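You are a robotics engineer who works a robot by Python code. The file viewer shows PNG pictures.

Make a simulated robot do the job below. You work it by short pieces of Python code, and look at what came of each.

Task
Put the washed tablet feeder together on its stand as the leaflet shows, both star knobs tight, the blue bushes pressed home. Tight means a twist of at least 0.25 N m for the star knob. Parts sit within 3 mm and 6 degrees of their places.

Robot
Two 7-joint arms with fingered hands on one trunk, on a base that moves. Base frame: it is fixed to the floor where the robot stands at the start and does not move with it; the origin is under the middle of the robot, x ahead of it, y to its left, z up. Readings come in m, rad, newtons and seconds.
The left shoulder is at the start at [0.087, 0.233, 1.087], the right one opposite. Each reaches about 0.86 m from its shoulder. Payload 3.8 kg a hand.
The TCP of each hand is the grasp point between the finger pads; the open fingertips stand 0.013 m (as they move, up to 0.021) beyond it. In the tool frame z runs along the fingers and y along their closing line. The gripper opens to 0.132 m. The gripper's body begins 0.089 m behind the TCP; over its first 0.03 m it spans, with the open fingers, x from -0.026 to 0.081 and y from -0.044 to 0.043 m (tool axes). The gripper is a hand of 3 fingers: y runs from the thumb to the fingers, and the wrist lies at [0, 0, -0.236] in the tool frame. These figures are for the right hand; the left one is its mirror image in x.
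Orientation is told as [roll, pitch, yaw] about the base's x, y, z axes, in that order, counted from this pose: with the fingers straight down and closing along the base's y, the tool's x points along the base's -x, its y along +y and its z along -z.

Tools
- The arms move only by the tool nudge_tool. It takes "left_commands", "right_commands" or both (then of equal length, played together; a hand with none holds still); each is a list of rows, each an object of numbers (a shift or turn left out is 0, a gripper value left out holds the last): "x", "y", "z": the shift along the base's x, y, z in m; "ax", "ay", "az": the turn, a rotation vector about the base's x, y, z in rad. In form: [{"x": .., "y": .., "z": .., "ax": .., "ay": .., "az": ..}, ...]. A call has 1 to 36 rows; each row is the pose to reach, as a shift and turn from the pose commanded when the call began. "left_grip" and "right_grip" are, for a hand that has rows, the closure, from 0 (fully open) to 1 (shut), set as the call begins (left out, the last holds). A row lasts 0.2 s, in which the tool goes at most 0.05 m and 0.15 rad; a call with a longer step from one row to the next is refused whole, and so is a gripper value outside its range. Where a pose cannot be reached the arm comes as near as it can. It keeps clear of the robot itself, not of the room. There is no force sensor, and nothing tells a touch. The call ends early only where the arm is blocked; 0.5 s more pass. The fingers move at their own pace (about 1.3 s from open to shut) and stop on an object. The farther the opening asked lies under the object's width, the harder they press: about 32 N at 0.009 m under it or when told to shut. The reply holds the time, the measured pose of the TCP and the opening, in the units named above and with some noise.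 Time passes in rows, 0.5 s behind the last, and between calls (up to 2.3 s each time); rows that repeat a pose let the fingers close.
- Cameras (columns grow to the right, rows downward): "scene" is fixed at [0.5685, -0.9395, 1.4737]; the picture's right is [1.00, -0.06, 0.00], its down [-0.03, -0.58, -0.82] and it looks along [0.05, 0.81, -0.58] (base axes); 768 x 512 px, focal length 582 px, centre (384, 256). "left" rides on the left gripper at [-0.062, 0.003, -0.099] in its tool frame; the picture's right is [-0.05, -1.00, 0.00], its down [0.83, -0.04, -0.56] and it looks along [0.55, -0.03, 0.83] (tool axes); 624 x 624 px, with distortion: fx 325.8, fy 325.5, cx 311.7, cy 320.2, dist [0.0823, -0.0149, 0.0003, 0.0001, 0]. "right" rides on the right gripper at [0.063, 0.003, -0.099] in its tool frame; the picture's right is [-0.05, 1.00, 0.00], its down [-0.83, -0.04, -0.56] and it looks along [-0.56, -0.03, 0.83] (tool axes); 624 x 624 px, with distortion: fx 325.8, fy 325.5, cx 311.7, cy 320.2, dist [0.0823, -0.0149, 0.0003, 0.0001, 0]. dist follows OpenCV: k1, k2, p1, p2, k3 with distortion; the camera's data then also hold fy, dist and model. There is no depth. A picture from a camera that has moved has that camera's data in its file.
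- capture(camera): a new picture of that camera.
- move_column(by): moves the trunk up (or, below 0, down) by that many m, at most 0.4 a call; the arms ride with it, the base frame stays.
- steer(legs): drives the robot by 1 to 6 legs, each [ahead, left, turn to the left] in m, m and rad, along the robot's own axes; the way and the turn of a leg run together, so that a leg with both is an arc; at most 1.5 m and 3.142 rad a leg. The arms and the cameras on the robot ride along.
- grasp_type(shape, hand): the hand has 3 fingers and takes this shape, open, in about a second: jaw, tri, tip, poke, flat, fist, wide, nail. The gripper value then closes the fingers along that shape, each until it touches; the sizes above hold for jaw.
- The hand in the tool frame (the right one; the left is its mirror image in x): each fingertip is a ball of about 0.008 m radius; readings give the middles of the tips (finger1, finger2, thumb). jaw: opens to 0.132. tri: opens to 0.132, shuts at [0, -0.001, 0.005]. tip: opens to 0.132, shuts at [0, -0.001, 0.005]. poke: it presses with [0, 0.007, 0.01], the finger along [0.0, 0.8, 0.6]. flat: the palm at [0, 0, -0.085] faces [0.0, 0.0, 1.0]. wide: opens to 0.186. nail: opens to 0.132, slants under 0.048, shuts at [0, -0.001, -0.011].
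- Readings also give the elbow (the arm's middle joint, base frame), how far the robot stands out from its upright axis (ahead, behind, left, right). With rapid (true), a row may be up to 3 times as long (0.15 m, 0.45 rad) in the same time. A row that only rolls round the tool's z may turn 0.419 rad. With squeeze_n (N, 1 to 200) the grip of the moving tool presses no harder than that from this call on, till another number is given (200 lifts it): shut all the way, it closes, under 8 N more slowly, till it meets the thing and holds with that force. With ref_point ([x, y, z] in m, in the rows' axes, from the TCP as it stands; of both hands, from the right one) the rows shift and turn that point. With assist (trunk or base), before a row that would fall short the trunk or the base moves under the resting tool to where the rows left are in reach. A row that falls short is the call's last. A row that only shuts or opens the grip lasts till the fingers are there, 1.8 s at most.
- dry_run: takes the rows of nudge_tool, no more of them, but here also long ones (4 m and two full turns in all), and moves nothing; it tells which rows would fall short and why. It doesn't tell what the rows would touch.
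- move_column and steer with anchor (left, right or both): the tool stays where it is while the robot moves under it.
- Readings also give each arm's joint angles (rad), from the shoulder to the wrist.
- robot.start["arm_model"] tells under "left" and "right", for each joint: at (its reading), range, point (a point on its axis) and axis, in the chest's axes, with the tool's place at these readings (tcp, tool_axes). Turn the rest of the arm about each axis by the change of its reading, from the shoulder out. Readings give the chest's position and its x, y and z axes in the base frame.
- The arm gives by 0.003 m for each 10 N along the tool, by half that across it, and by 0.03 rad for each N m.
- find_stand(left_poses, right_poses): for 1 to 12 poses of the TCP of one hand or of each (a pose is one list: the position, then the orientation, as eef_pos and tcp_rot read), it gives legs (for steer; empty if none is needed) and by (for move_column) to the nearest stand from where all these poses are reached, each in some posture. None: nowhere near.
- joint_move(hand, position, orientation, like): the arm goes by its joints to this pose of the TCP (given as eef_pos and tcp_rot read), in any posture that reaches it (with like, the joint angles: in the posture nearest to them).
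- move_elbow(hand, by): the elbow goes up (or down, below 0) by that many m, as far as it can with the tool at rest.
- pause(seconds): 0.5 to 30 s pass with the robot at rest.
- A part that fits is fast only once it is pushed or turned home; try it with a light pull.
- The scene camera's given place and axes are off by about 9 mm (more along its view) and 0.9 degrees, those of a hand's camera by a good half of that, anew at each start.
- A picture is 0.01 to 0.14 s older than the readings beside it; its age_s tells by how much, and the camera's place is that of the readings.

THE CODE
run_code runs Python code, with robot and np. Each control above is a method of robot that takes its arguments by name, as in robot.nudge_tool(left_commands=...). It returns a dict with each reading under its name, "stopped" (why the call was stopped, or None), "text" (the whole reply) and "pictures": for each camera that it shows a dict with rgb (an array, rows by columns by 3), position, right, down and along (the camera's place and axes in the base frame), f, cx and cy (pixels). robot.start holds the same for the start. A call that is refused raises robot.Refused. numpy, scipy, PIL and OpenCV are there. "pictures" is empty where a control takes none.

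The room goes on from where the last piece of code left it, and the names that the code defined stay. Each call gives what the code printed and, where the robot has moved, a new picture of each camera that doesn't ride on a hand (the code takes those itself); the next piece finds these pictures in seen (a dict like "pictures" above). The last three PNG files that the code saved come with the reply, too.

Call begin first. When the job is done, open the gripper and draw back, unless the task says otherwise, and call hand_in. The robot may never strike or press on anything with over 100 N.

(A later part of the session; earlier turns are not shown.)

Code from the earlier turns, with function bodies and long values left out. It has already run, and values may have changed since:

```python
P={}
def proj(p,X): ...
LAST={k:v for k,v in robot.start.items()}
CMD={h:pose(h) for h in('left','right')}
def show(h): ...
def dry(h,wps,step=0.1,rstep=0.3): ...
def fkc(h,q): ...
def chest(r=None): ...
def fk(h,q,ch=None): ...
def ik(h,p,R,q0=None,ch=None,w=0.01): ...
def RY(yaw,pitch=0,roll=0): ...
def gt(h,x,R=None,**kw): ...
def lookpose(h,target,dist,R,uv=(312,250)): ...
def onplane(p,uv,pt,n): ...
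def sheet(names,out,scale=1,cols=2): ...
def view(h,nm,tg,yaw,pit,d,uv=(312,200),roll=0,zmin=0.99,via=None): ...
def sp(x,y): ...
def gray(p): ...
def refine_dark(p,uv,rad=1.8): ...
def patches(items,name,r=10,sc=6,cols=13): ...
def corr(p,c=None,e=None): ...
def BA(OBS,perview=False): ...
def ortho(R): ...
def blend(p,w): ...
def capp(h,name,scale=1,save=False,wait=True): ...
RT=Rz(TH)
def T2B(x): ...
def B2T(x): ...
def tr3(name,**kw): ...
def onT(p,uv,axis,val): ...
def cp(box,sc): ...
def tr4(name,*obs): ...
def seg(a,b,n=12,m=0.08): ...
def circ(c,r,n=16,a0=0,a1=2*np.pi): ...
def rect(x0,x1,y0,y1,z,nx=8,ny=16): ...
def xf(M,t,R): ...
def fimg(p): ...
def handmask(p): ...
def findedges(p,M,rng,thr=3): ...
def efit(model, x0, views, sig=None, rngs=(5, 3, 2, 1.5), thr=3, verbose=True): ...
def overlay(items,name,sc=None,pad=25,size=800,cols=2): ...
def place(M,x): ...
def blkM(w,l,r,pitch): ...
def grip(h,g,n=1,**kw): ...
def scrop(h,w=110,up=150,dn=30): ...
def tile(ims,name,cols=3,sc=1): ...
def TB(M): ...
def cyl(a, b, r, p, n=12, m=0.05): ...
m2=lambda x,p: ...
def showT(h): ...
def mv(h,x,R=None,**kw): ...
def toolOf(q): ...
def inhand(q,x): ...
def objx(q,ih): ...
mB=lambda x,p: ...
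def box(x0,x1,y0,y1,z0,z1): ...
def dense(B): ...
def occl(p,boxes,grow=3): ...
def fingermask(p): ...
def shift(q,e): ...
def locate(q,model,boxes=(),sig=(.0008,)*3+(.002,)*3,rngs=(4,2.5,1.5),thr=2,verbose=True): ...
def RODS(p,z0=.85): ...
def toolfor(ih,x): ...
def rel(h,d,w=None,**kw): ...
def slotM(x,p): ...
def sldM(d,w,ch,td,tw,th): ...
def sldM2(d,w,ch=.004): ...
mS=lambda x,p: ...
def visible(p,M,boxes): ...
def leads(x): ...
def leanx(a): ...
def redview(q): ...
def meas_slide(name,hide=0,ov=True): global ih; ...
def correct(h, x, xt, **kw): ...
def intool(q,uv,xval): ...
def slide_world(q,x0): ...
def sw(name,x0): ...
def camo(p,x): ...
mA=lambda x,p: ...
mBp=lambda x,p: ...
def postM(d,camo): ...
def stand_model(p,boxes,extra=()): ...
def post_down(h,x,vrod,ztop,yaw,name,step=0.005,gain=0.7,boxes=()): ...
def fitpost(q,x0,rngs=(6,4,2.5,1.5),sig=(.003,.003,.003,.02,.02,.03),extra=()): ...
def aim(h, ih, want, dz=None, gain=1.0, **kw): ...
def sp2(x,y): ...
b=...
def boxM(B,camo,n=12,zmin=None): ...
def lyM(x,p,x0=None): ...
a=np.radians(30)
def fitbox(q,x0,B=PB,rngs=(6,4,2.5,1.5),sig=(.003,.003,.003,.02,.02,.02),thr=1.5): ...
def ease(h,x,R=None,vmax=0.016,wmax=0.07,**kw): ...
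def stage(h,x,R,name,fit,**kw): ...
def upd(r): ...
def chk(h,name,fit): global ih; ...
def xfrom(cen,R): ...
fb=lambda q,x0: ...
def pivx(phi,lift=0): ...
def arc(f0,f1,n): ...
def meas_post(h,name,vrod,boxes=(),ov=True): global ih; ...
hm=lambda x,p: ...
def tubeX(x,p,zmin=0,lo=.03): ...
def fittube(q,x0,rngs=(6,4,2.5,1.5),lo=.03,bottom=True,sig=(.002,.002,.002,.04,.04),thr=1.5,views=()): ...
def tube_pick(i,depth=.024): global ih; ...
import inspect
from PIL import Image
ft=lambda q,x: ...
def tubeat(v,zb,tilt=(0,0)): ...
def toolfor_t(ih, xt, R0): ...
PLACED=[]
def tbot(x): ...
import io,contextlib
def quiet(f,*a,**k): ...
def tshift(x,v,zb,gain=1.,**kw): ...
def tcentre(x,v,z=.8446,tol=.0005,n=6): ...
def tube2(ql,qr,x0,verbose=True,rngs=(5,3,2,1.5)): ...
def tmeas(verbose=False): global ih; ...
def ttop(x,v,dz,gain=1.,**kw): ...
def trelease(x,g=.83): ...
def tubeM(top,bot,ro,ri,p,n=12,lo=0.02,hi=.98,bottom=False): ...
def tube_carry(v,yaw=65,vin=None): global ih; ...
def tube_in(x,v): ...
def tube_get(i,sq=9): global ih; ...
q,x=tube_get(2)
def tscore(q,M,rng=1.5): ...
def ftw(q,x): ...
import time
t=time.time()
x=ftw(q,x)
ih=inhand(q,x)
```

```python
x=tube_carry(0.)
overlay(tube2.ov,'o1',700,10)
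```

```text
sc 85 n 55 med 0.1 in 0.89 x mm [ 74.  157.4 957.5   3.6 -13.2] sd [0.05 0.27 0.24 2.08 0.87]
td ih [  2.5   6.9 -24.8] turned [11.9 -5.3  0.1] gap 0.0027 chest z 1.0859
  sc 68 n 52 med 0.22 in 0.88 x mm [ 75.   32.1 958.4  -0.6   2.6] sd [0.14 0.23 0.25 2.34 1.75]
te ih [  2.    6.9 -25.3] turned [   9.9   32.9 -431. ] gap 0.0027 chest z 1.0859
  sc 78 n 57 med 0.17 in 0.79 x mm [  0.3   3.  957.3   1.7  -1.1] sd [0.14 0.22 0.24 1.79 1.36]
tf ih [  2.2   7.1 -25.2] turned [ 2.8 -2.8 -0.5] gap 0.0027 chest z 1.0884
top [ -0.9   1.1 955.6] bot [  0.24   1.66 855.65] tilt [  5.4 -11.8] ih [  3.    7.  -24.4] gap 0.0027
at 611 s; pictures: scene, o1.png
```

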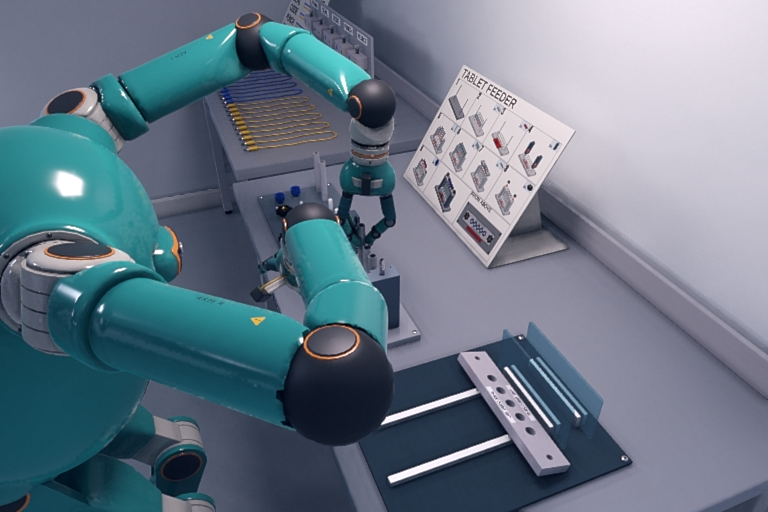

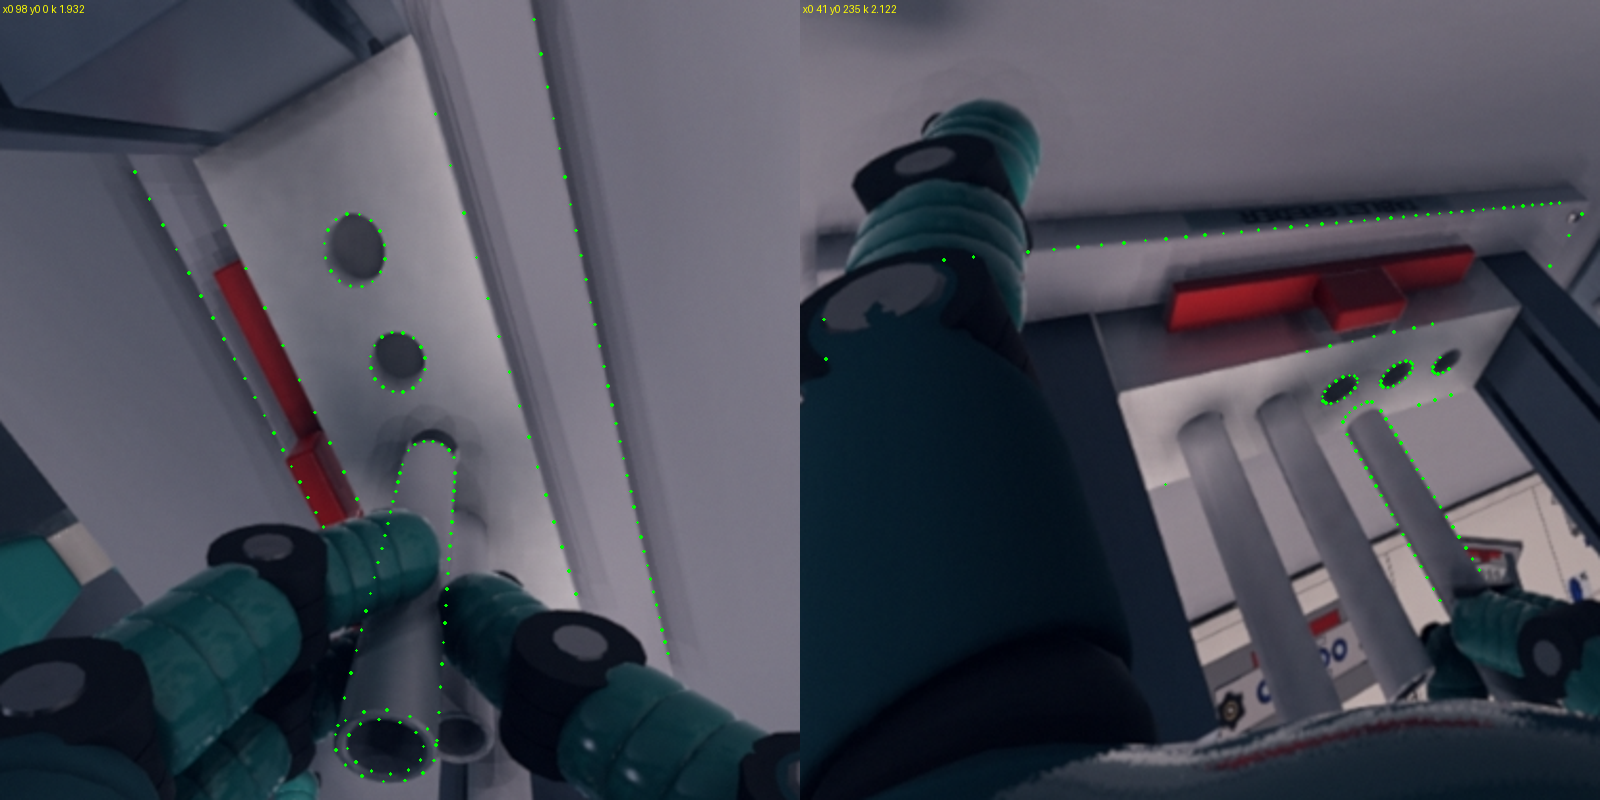

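```python
x,ok=tube_in(x,0.); print(ok)
overlay(tube2.ov2,'o1',700,30)
```

```text
top [ -0.7  -0.3 948.8] bot [  0.36  -0.15 848.79] tilt [  2.  -10.3] ih [  2.4   7.  -25. ] gap 0.0027
top [ -0.6  -0.2 945.8] bot [  0.32  -0.18 845.83] tilt [ 0.6 -9. ] ih [  2.3   7.  -25.1] gap 0.0027
top [ -1.3  -0.4 938.4] bot [ -0.49  -0.48 838.36] tilt [-1.  -8.4] ih [  2.4   7.  -25.1] gap 0.0027
top [  2.1  -0.3 935.4] bot [  0.49  -0.   835.42] tilt [ 3.  16.3] ih [  2.    6.3 -25.2] gap 0.0027
top [  1.8   1.2 930.7] bot [  0.36  -0.19 830.71] tilt [-14.3  14.4] ih [  1.7   6.7 -25.1] gap 0.0027
top [ -0.2   0.2 928.4] bot [  0.52  -0.15 828.44] tilt [-3.3 -7.5] ih [  2.3   7.  -25.1] gap 0.0027
True
at 626 s; pictures: scene, o1.png
```

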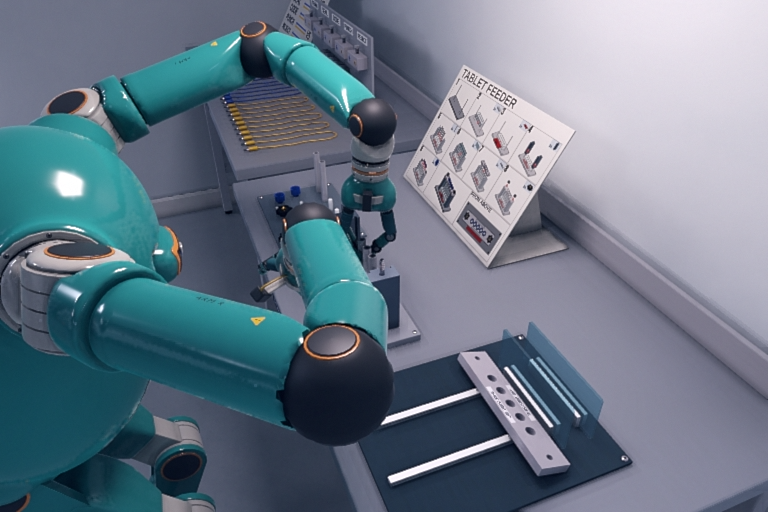

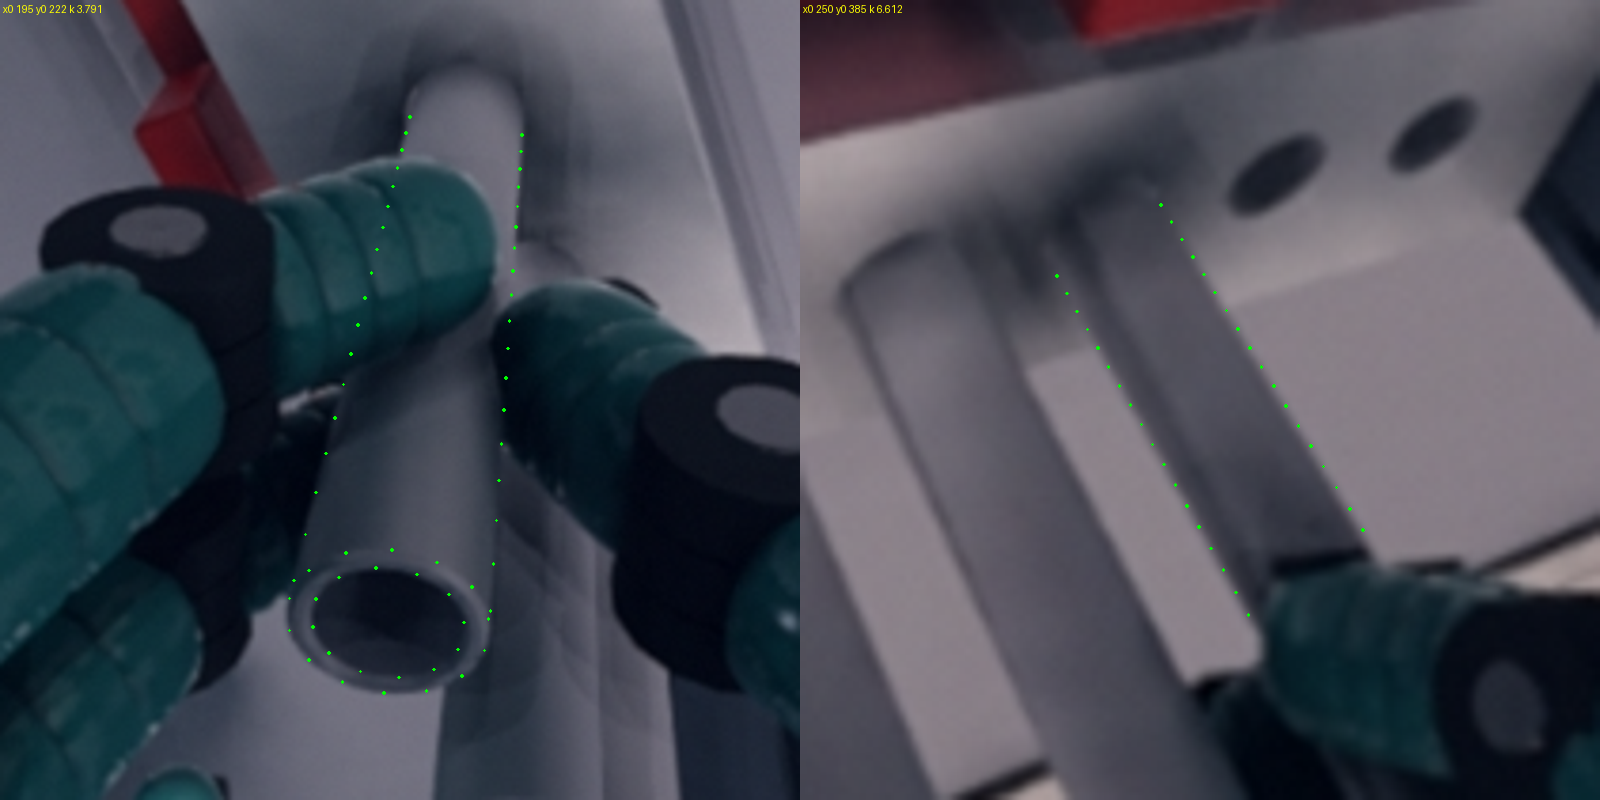

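```python
x=trelease(x,g=.84); PLACED.append(x.copy())
overlay(tube2.ov2,'o2',700,60)
def tube_get(i,sq=9):
    global ih
    c=B2T(CMD['left'][0]); quiet(ease,'left',(c[0],c[1],.99),vmax=.03)
    quiet(ease,'left',(.037,.19+.048*i,.985),RY(90),vmax=.045,wmax=.12,grip=.72)
    q,x=quiet(tube_pick,i,depth=.025); print('open',np.round(ih[0]*1000,1)); ih0=ih
    grip('left',1.0,squeeze_n=sq); r=robot.pause(seconds=.8); upd(r)
    q,x=chk('left','ta',ftw); print(LAST['left_fingertips'])
    c=B2T(CMD['left'][0]); quiet(ease,'left',c+[0,0,.022],vmax=.008)
    q,x=chk('left','tb',ftw)
    quiet(ease,'left',c+[0,0,.050],vmax=.008)
    q,x=chk('left','tc',ftw); print(np.round(x,4),LAST['left_fingertips'])
    return q,x
q,x=tube_get(3)
overlay([(q,fittube.M)],'o1',700,60)
```

```text
[[-0.0116, 0.0192, 0.0052], [0.0112, 0.0189, 0.0046], [-0.0002, -0.0204, 0.0037]]
left T [ 0.006  -0.0005  0.9558] cmd [0.0055 0.0007 0.955 ] rot err [0.    0.003 0.004] gap 0.0219 tips [[-11.6, 19.2, 5.2], [11.2, 18.9, 4.6], [-0.2, -20.4, 3.7]]
left standing: top [ -0.7   0.1 928. ] tilt [ 0.1 -4.2]
open [ -0.1   3.8 -24.1]
  sc 79 n 55 med 0.25 in 0.76 x mm [ 36.8 368.  905.   -2.  -13.5] sd [0.05 0.29 0.3  2.27 1.29]
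ta ih [ -0.2   4.2 -24.4] turned [14.   2.3 -0. ] gap 0.0018 chest z 1.0905
[[-0.0119, 0.01, 0.006], [0.0118, 0.0062, 0.0044], [0.0003, -0.0098, 0.0039]]
  sc 76 n 51 med 0.21 in 0.9 x mm [ 36.  368.  925.8  -0.8 -11.9] sd [0.04 0.27 0.28 2.5  1.09]
tb ih [  0.1   4.2 -24.3] turned [-1.7 -1.1  0.2] gap 0.002 chest z 1.0905
  sc 81 n 57 med 0.25 in 0.79 x mm [ 35.9 367.1 953.9  -1.7 -30.4] sd [0.04 0.3  0.32 2.31 1.11]
tc ih [  0.3   4.8 -24. ] turned [18.   0.7 -0. ] gap 0.002 chest z 1.0905
[ 0.0359  0.3671  0.9539 -0.0017 -0.0304  0.    ] [[-0.012, 0.0103, 0.0053], [0.0123, 0.0063, 0.0053], [0.0003, -0.0098, 0.0039]]
at 649 s; pictures: scene, o2.png, o1.png
```

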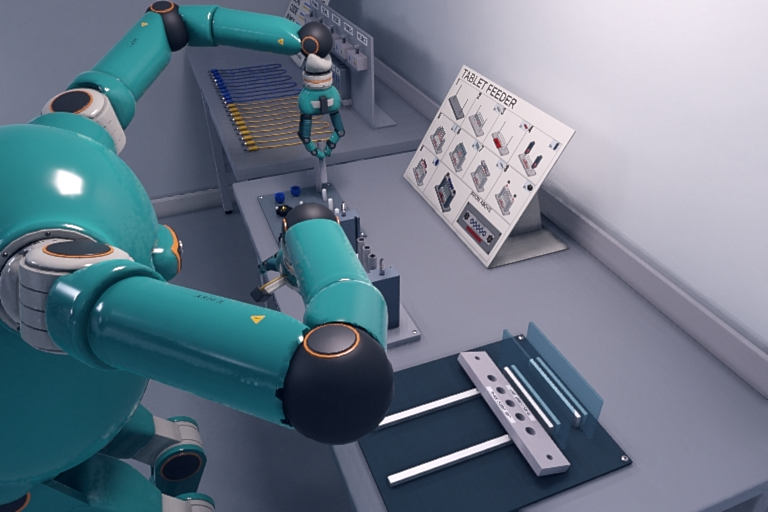

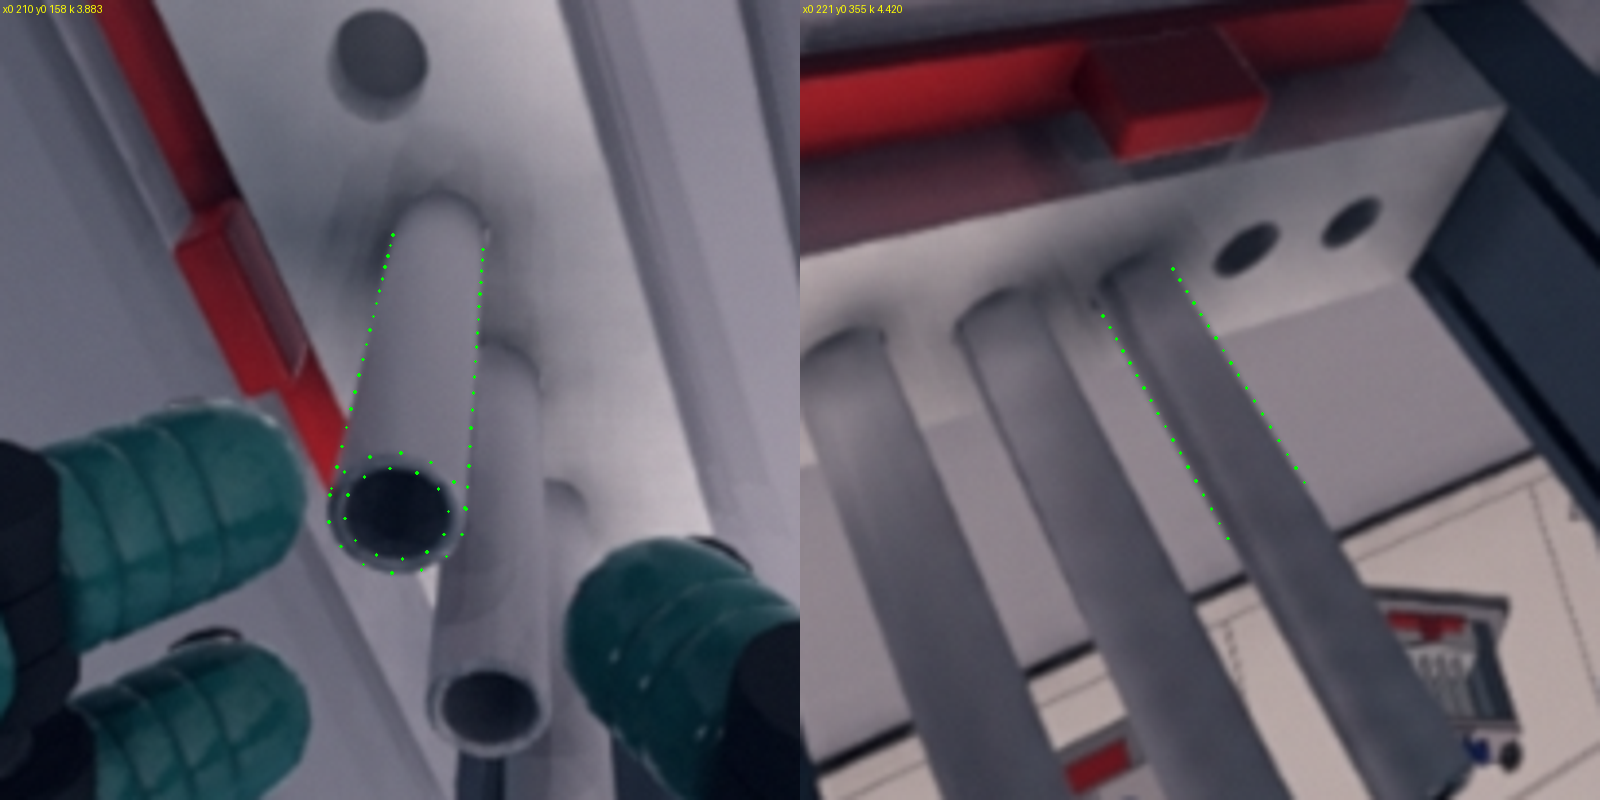

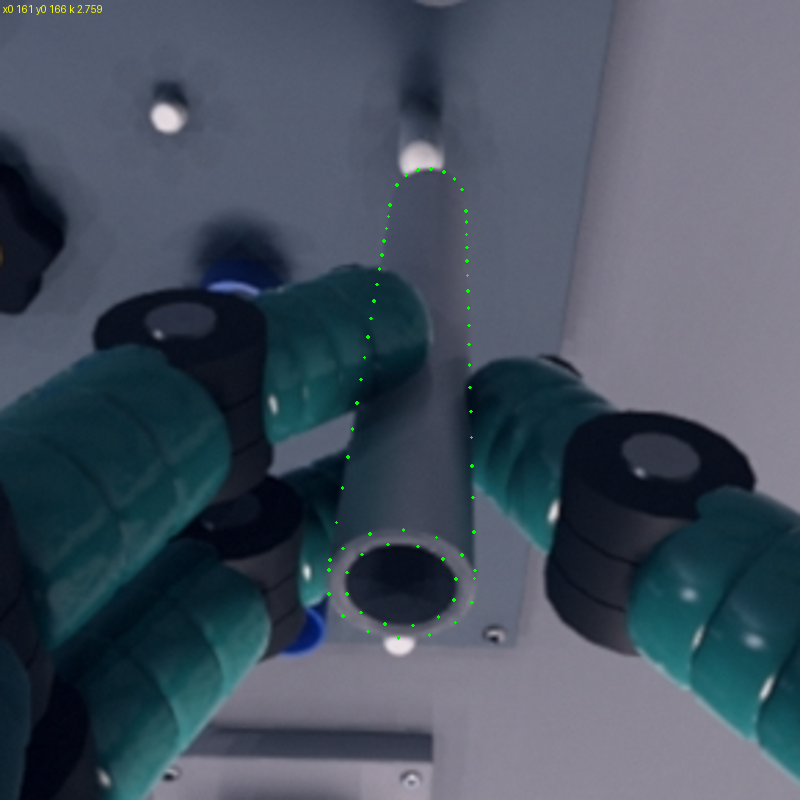

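```python
x=tube_carry(.026,vin=.04)
overlay(tube2.ov,'o1',700,10)
```

```text
sc 16 n 17 med 0.2 in 0.82 x mm [ 79.6 164.4 971.7  11.4  56.4] sd [0.05 0.36 0.38 5.99 1.41]
td ih [ -5.    1.7 -37.4] turned [-51.9 -12.4   4.6] gap 0.0003 chest z 1.0872
  sc 29 n 32 med 0.59 in 0.53 x mm [ 75.9  54.3 955.3  57.4  -2.7] sd [0.16 0.37 0.36 4.27 3.35]
te ih [ -2.    5.2 -34.4] turned [  -0.7  -64.5 -438. ] gap 0.0003 chest z 1.089
  sc 37 n 35 med 0.62 in 0.46 x mm [  2.4  28.  959.9  42.   -7.8] sd [0.18 0.49 0.36 4.15 2.08]
tf ih [ -1.6   4.5 -36.5] turned [ -7.9 -40.4   0.7] gap 0.0003 chest z 1.0892
top [  2.6  28.8 960.6] bot [  2.87  31.83 860.67] tilt [30.7 -2.9] ih [ -2.9   4.6 -37.5] gap 0.0003
at 662 s; pictures: scene, o1.png
```

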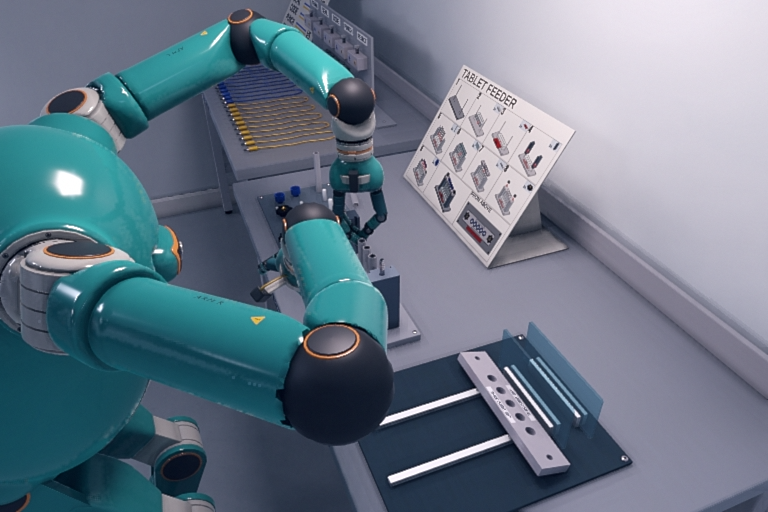

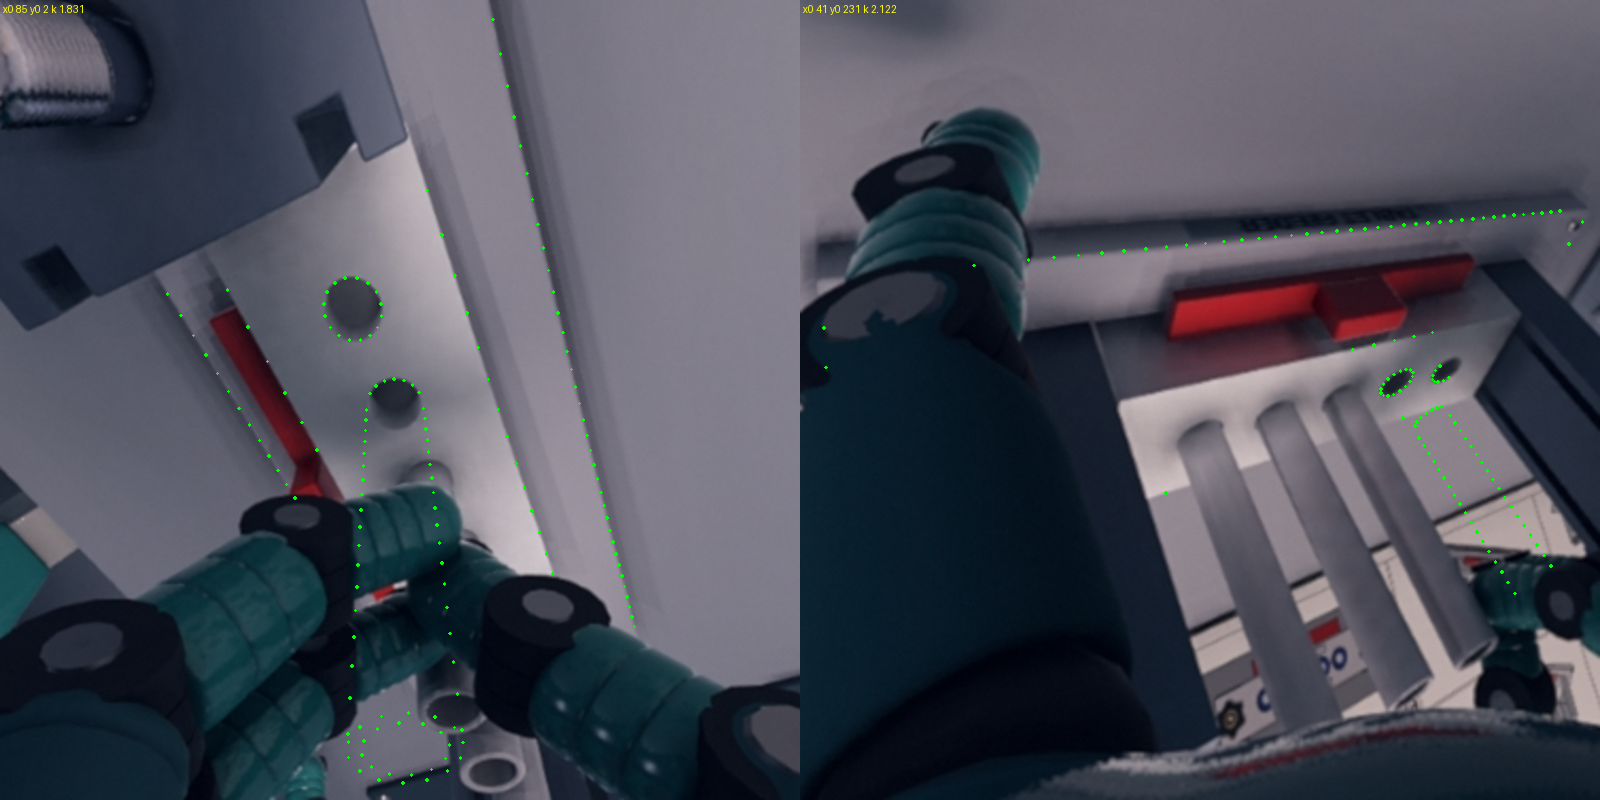

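```python
c=B2T(CMD['left'][0]); quiet(ease,'left',(c[0],c[1],1.0),vmax=.02)
quiet(ease,'left',(.05,.17,1.02),RY(90),vmax=.04,wmax=.12,grip=0)
r=robot.pause(seconds=.5); upd(r)
p=capp('left','f1')
Image.fromarray(np.hstack([P['td']['rgb'],p['rgb']])).save('now0.png')
quiet(ease,'left',(.05,.30,1.02),RY(90),vmax=.04,wmax=.12,grip=0)
r=robot.pause(seconds=.5); upd(r)
p=capp('left','f2'); p2=capp('right','f3')
Image.fromarray(np.hstack([p['rgb'],p2['rgb']])).save('o2.png')
```

```text
at 670 s; pictures: scene, now0.png, o2.png
```

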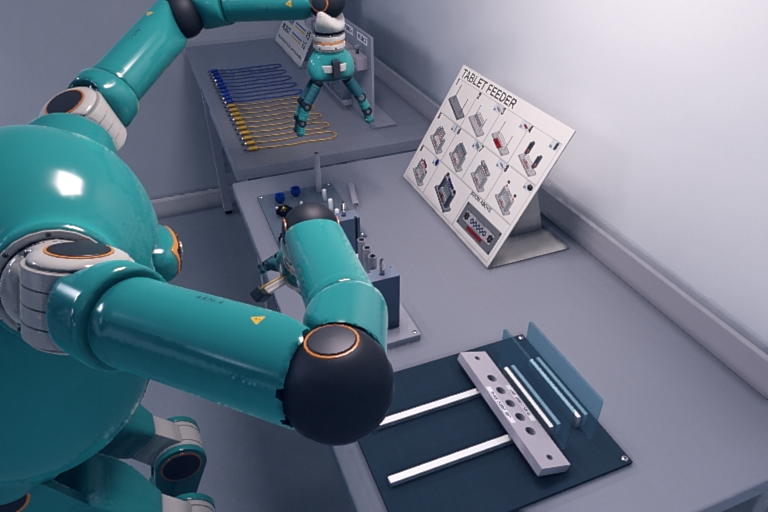

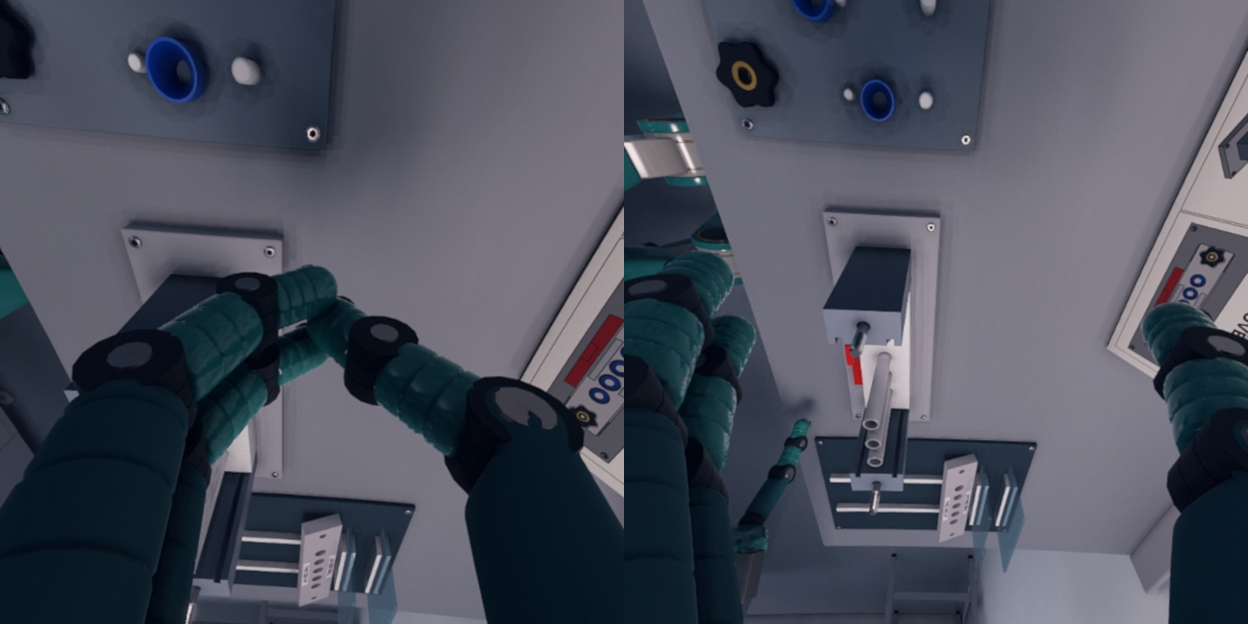

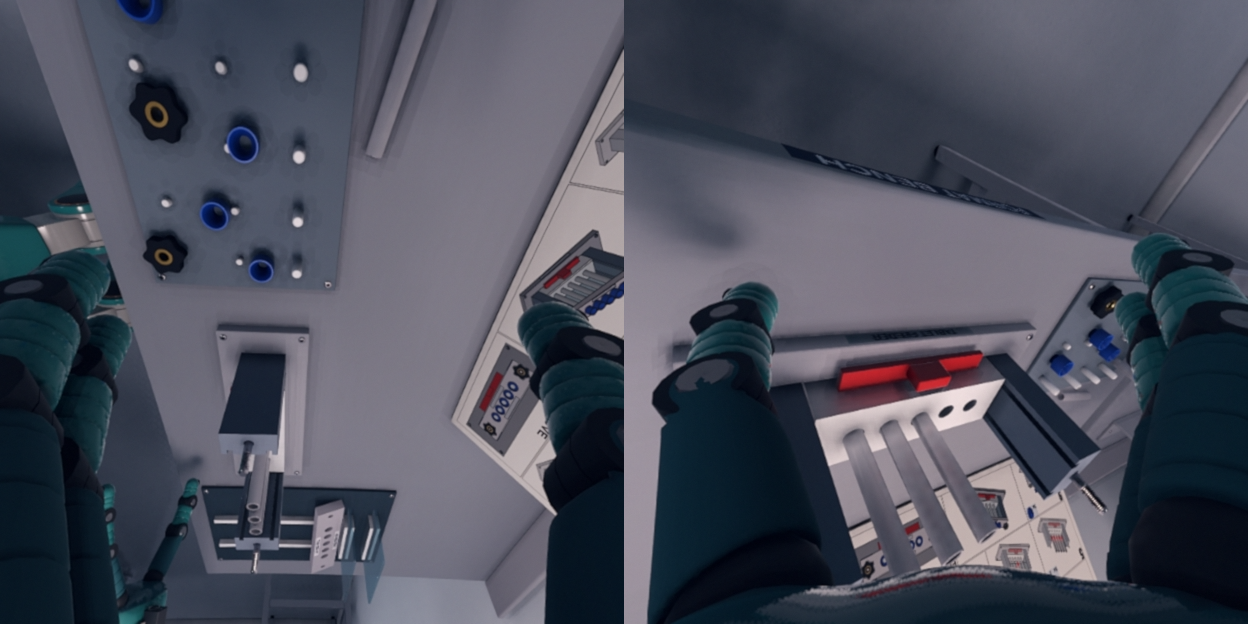

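```python
import linecache,re
fn=inspect.getsourcefile(tube_get) or tube_get.__code__.co_filename; print(fn)
ks=[k for k in linecache.cache if k[:5]==fn[:5]]
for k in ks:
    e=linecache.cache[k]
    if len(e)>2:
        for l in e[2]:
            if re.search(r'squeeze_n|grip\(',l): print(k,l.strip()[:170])
quiet(ease,'left',(.10,.36,.98),RY(90),vmax=.03,wmax=.12,grip=0.3)
r=robot.pause(seconds=.5); upd(r)
p=capp('left','f4'); Image.fromarray(p['rgb']).save('now0.png')
```

```text
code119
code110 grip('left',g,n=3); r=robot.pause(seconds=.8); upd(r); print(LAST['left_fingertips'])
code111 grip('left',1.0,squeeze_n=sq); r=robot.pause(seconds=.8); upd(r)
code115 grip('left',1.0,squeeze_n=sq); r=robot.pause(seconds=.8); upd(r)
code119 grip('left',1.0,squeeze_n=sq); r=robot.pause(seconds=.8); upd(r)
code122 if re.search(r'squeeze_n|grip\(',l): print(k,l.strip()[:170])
at 672 s; pictures: scene, now0.png
```

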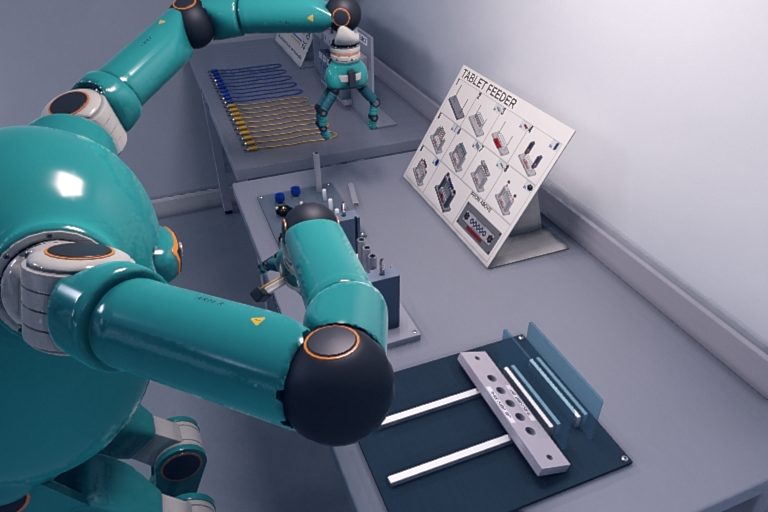

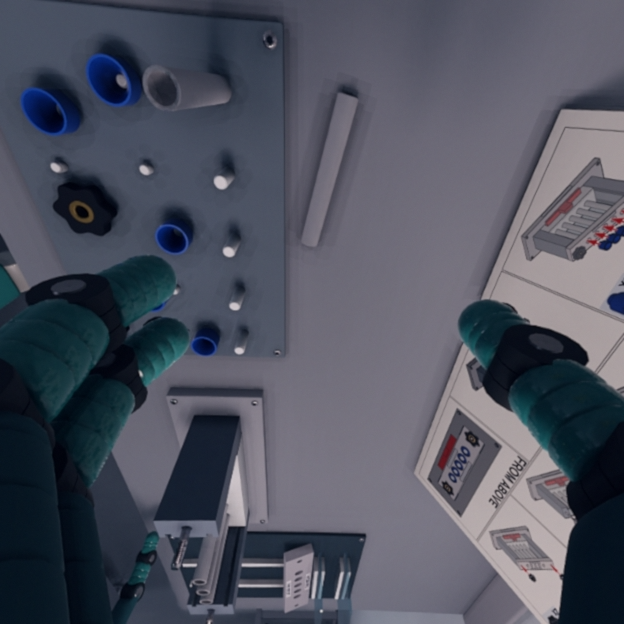

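```python
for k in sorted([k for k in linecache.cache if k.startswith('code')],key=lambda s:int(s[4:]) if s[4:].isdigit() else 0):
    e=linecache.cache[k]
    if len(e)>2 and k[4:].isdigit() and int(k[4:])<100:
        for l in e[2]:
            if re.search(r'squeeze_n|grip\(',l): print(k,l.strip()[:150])
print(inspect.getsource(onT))
q=corr(P['f4'])
a=onT(q,(347,95),.8073); b=onT(q,(310,245),.8073); print(a,b,np.linalg.norm(np.array(a)-b))
```

```text
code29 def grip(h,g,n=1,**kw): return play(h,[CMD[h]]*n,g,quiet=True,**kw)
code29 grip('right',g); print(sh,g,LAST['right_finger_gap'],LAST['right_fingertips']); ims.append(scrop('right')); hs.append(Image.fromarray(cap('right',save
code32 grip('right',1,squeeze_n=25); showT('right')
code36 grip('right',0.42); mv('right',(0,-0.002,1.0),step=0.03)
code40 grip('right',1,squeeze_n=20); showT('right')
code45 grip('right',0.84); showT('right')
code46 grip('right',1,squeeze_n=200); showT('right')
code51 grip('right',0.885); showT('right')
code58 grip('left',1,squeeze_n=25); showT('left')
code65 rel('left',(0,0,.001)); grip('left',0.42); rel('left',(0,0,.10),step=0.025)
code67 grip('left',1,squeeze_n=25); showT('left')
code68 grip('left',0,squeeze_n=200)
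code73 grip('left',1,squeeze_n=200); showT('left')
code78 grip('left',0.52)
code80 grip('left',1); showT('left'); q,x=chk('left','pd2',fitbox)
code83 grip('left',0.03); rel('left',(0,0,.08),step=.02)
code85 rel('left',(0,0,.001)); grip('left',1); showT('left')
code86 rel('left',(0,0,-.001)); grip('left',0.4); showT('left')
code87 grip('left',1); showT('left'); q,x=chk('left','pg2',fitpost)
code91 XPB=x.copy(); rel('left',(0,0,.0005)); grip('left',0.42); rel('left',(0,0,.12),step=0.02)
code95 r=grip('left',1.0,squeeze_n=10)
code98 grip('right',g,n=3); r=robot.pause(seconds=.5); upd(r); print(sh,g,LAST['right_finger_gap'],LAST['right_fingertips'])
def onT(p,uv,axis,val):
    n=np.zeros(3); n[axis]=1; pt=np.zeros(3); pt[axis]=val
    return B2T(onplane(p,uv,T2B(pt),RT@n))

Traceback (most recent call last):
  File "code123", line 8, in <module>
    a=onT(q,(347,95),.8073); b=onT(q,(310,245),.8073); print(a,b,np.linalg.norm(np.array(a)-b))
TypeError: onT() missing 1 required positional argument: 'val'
at 672 s; pictures: none, as the robot has not moved
```

```python
a=onT(q,(347,95),2,.8073); b=onT(q,(310,245),2,.8073); print(a,b,np.linalg.norm(np.array(a)-b))
def lyM(x,p,n=20):
    # x: centre u,v,z, heading (toward +v end), pitch
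    d=np.array([np.cos(x[3])*np.cos(x[4]),np.sin(x[3])*np.cos(x[4]),np.sin(x[4])]); c=np.array(x[:3]); L=[cyl(T2B(c-.047*d),T2B(c+.047*d),.007,p,n,0)]
    e1=np.cross(d,[0,0,1]); e1/=np.linalg.norm(e1); e2=np.cross(e1,d); cam=B2T(p['position'])
    for s in (-1,1):
        o=c+s*.05*d; w=cam-o; a0=np.arctan2(w@e2,w@e1); facing=(w@d)*s>0
        if facing: a0+=np.pi
        for a in np.linspace(a0-1.1,a0+1.1,7):
            L.append(np.r_[T2B(o+.007*(np.cos(a)*e1+np.sin(a)*e2)),RT@(-np.sin(a)*e1+np.cos(a)*e2)][None])
    return np.vstack(L)
c=(a+b)/2; hd=np.arctan2(*(a-b)[1::-1])
xl=efit(lyM,[c[0],c[1],.8073,hd,0],[q,corr(P['f2'])],sig=(.003,.003,.0005,.05,.001),rngs=(5,3,2,1.5),thr=1.5); print(np.degrees(xl[3]))
overlay([(q,lyM(xl,q)),(corr(P['f2']),lyM(xl,corr(P['f2'])))],'o1',600,30)
```

```text
[0.117  0.4174 0.8073] [0.0978 0.3181 0.8073] 0.10119511837686963
n 97 med 0.1 in 0.88 x mm [ 107.4  368.6  803.3 1356.6   -0.1] sd [0.08 0.09 0.53 1.45 1.01]
77.72587544852311
at 672 s; pictures: o1.png
```

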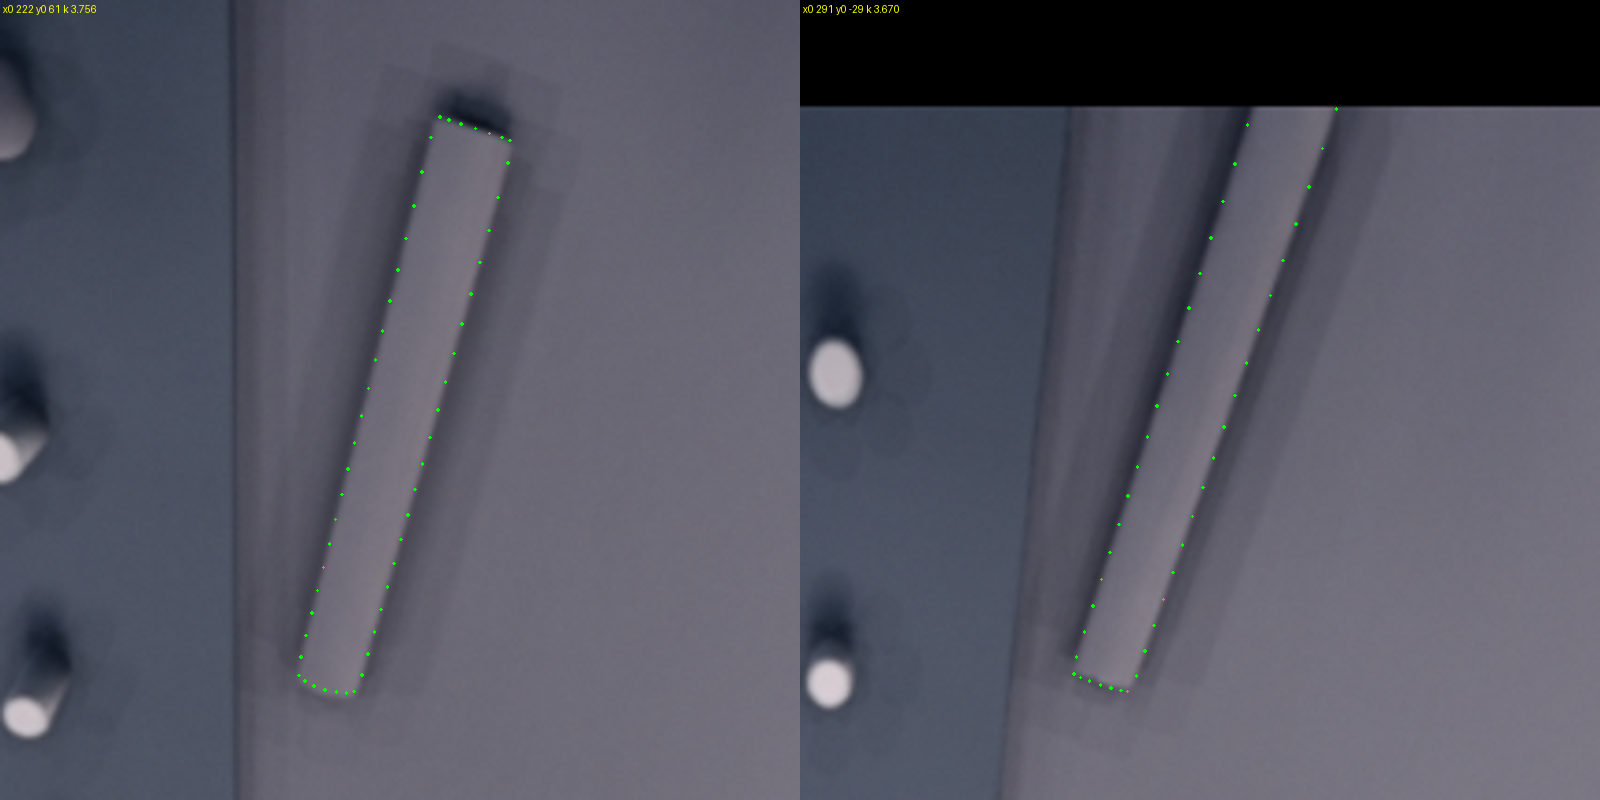

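```python
def tube_get(i,g=.98,depth=.026):
    global ih
    c=B2T(CMD['left'][0]); quiet(ease,'left',(c[0],c[1],.99),vmax=.03)
    quiet(ease,'left',(.037,.19+.048*i,.985),RY(90),vmax=.045,wmax=.12,grip=.72)
    q,x=quiet(tube_pick,i,depth=depth); print('open',np.round(ih[0]*1000,1)); ih0=ih
    grip('left',g,squeeze_n=200); r=robot.pause(seconds=.8); upd(r)
    q,x=chk('left','ta',ftw); print(LAST['left_fingertips'])
    c=B2T(CMD['left'][0]); quiet(ease,'left',c+[0,0,.022],vmax=.008)
    q,x=chk('left','tb',ftw)
    quiet(ease,'left',c+[0,0,.048],vmax=.008)
    q,x=chk('left','tc',ftw); print(np.round(x,4),LAST['left_fingertips'])
    return q,x
q,x=tube_get(4)
overlay([(q,fittube.M)],'o1',700,60)
```

```text
open [  0.3   3.5 -26.5]
  sc 86 n 59 med 0.25 in 0.9 x mm [ 33.3 417.1 905.   -6.9 -43.2] sd [0.04 0.26 0.27 2.28 1.45]
ta ih [ -0.6   7.3 -26.8] turned [43.1  7.4 -0. ] gap 0.0053 chest z 1.0894
[[-0.0118, 0.0133, 0.0045], [0.0121, 0.0056, 0.0045], [-0.0002, -0.0091, 0.0037]]
  sc 70 n 50 med 0.26 in 0.86 x mm [ 33.5 415.5 926.2   9.2 -31.8] sd [0.04 0.27 0.29 2.74 1.61]
tb ih [ -0.1   6.8 -26.3] turned [-10.8 -16.2  -0.9] gap 0.003 chest z 1.0894
  sc 78 n 53 med 0.2 in 0.87 x mm [ 34.1 415.8 951.4  12.2 -25.8] sd [0.05 0.31 0.33 2.42 1.11]
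tc ih [  0.3   6.3 -25.9] turned [-6.  -3.1  0.7] gap 0.0022 chest z 1.0894
[ 0.0341  0.4158  0.9514  0.0122 -0.0258  0.    ] [[-0.0126, 0.0115, 0.0047], [0.0123, 0.0062, 0.0053], [0.0006, -0.0089, 0.0034]]
at 688 s; pictures: scene, o1.png
```

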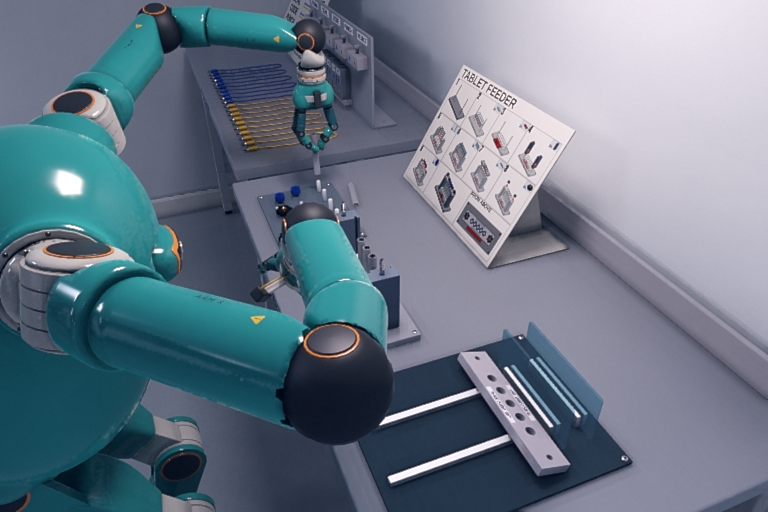

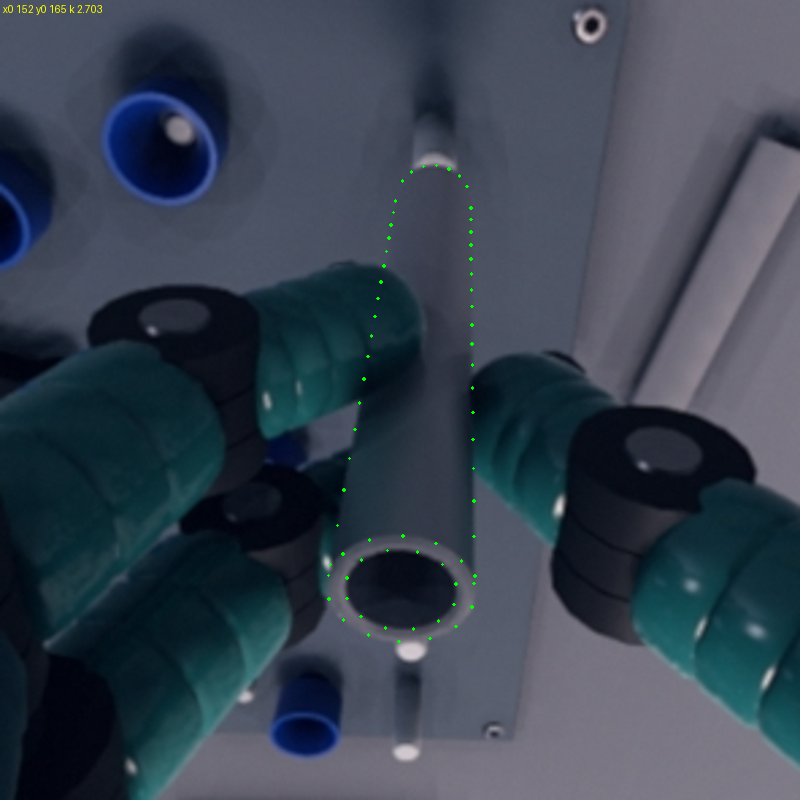

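```python
def tchk(name):
    global ih
    i0=ih; q,x=chk('left',name,ftw)
    if tscore(q,fittube.M)<50: ih=i0; Image.fromarray(q['rgb']).save('now0.png'); raise Exception('tube not found in hand')
    return q,x
def tube_carry(v,yaw=65,vin=None):
    global ih
    xT,R=toolfor_t(ih,tubeat(v,.857),RY(90)); c=B2T(CMD['left'][0]); z=xT[2]
    quiet(ease,'left',(.06,c[1]-.04,z),R,vmax=.010); tchk('td')
    if c[1]>.3: quiet(ease,'left',(.065,.25,z),R,vmax=.018); tchk('td')
    quiet(ease,'left',(.08,.16,z),R,vmax=.018); tchk('td')
    vin=min(v+.02,.045) if vin is None else vin
    xT,R=toolfor_t(ih,tubeat(v,.857),RY(yaw))
    quiet(ease,'left',(.08,vin+.005,xT[2]),R,vmax=.016); tchk('te')
    xT,R=toolfor_t(ih,tubeat(v,.857),RY(yaw))
    quiet(ease,'left',(.012,vin,xT[2]),R,vmax=.012)
    quiet(ease,'left',xT+[0,.001,0],R,vmax=.008)
    q,x=chk('left','tf',ftw)
    return tmeas()
x=tube_carry(.026,vin=.04)
overlay(tube2.ov,'o1',700,10)
```

```text
sc 67 n 45 med 0.24 in 0.82 x mm [ 54.  375.4 957.5   9.9 -17.4] sd [0.04 0.27 0.26 2.2  1.8 ]
td ih [  0.9   6.9 -25.4] turned [ 18.3 -13.9  -1.5] gap 0.0034 chest z 1.0857
  sc 82 n 52 med 0.15 in 0.85 x mm [ 59.4 250.6 958.  -12.1 -19.7] sd [0.04 0.25 0.24 1.96 1.04]
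td ih [  0.2   6.9 -25.6] turned [ 2.  22.5  0.6] gap 0.0031 chest z 1.09
  sc 89 n 58 med 0.09 in 0.93 x mm [ 74.9 160.7 957.5 -29.    0.4] sd [0.04 0.25 0.24 1.95 0.77]
td ih [ -0.6   6.3 -25.6] turned [-20.1  16.8   0.9] gap 0.0046 chest z 1.0821
  sc 72 n 56 med 0.26 in 0.8 x mm [ 74.2  49.7 957.8 -33.5 -29.9] sd [0.14 0.23 0.27 2.03 1.73]
te ih [ -1.4   8.2 -25.5] turned [  35.5   36.4 -433.6] gap 0.0034 chest z 1.0821
  sc 85 n 61 med 0.19 in 0.82 x mm [  1.1  25.9 956.9  18.9   1.2] sd [0.12 0.21 0.24 1.78 1.25]
tf ih [ -0.7   7.9 -25.4] turned [ -8.9 -19.2  -2.1] gap 0.0023 chest z 1.0838
top [  1.1  25.4 957.2] bot [  1.8   27.76 857.25] tilt [23.3 -6.6] ih [ -1.2   7.4 -25.5] gap 0.0027
at 706 s; pictures: scene, o1.png
```

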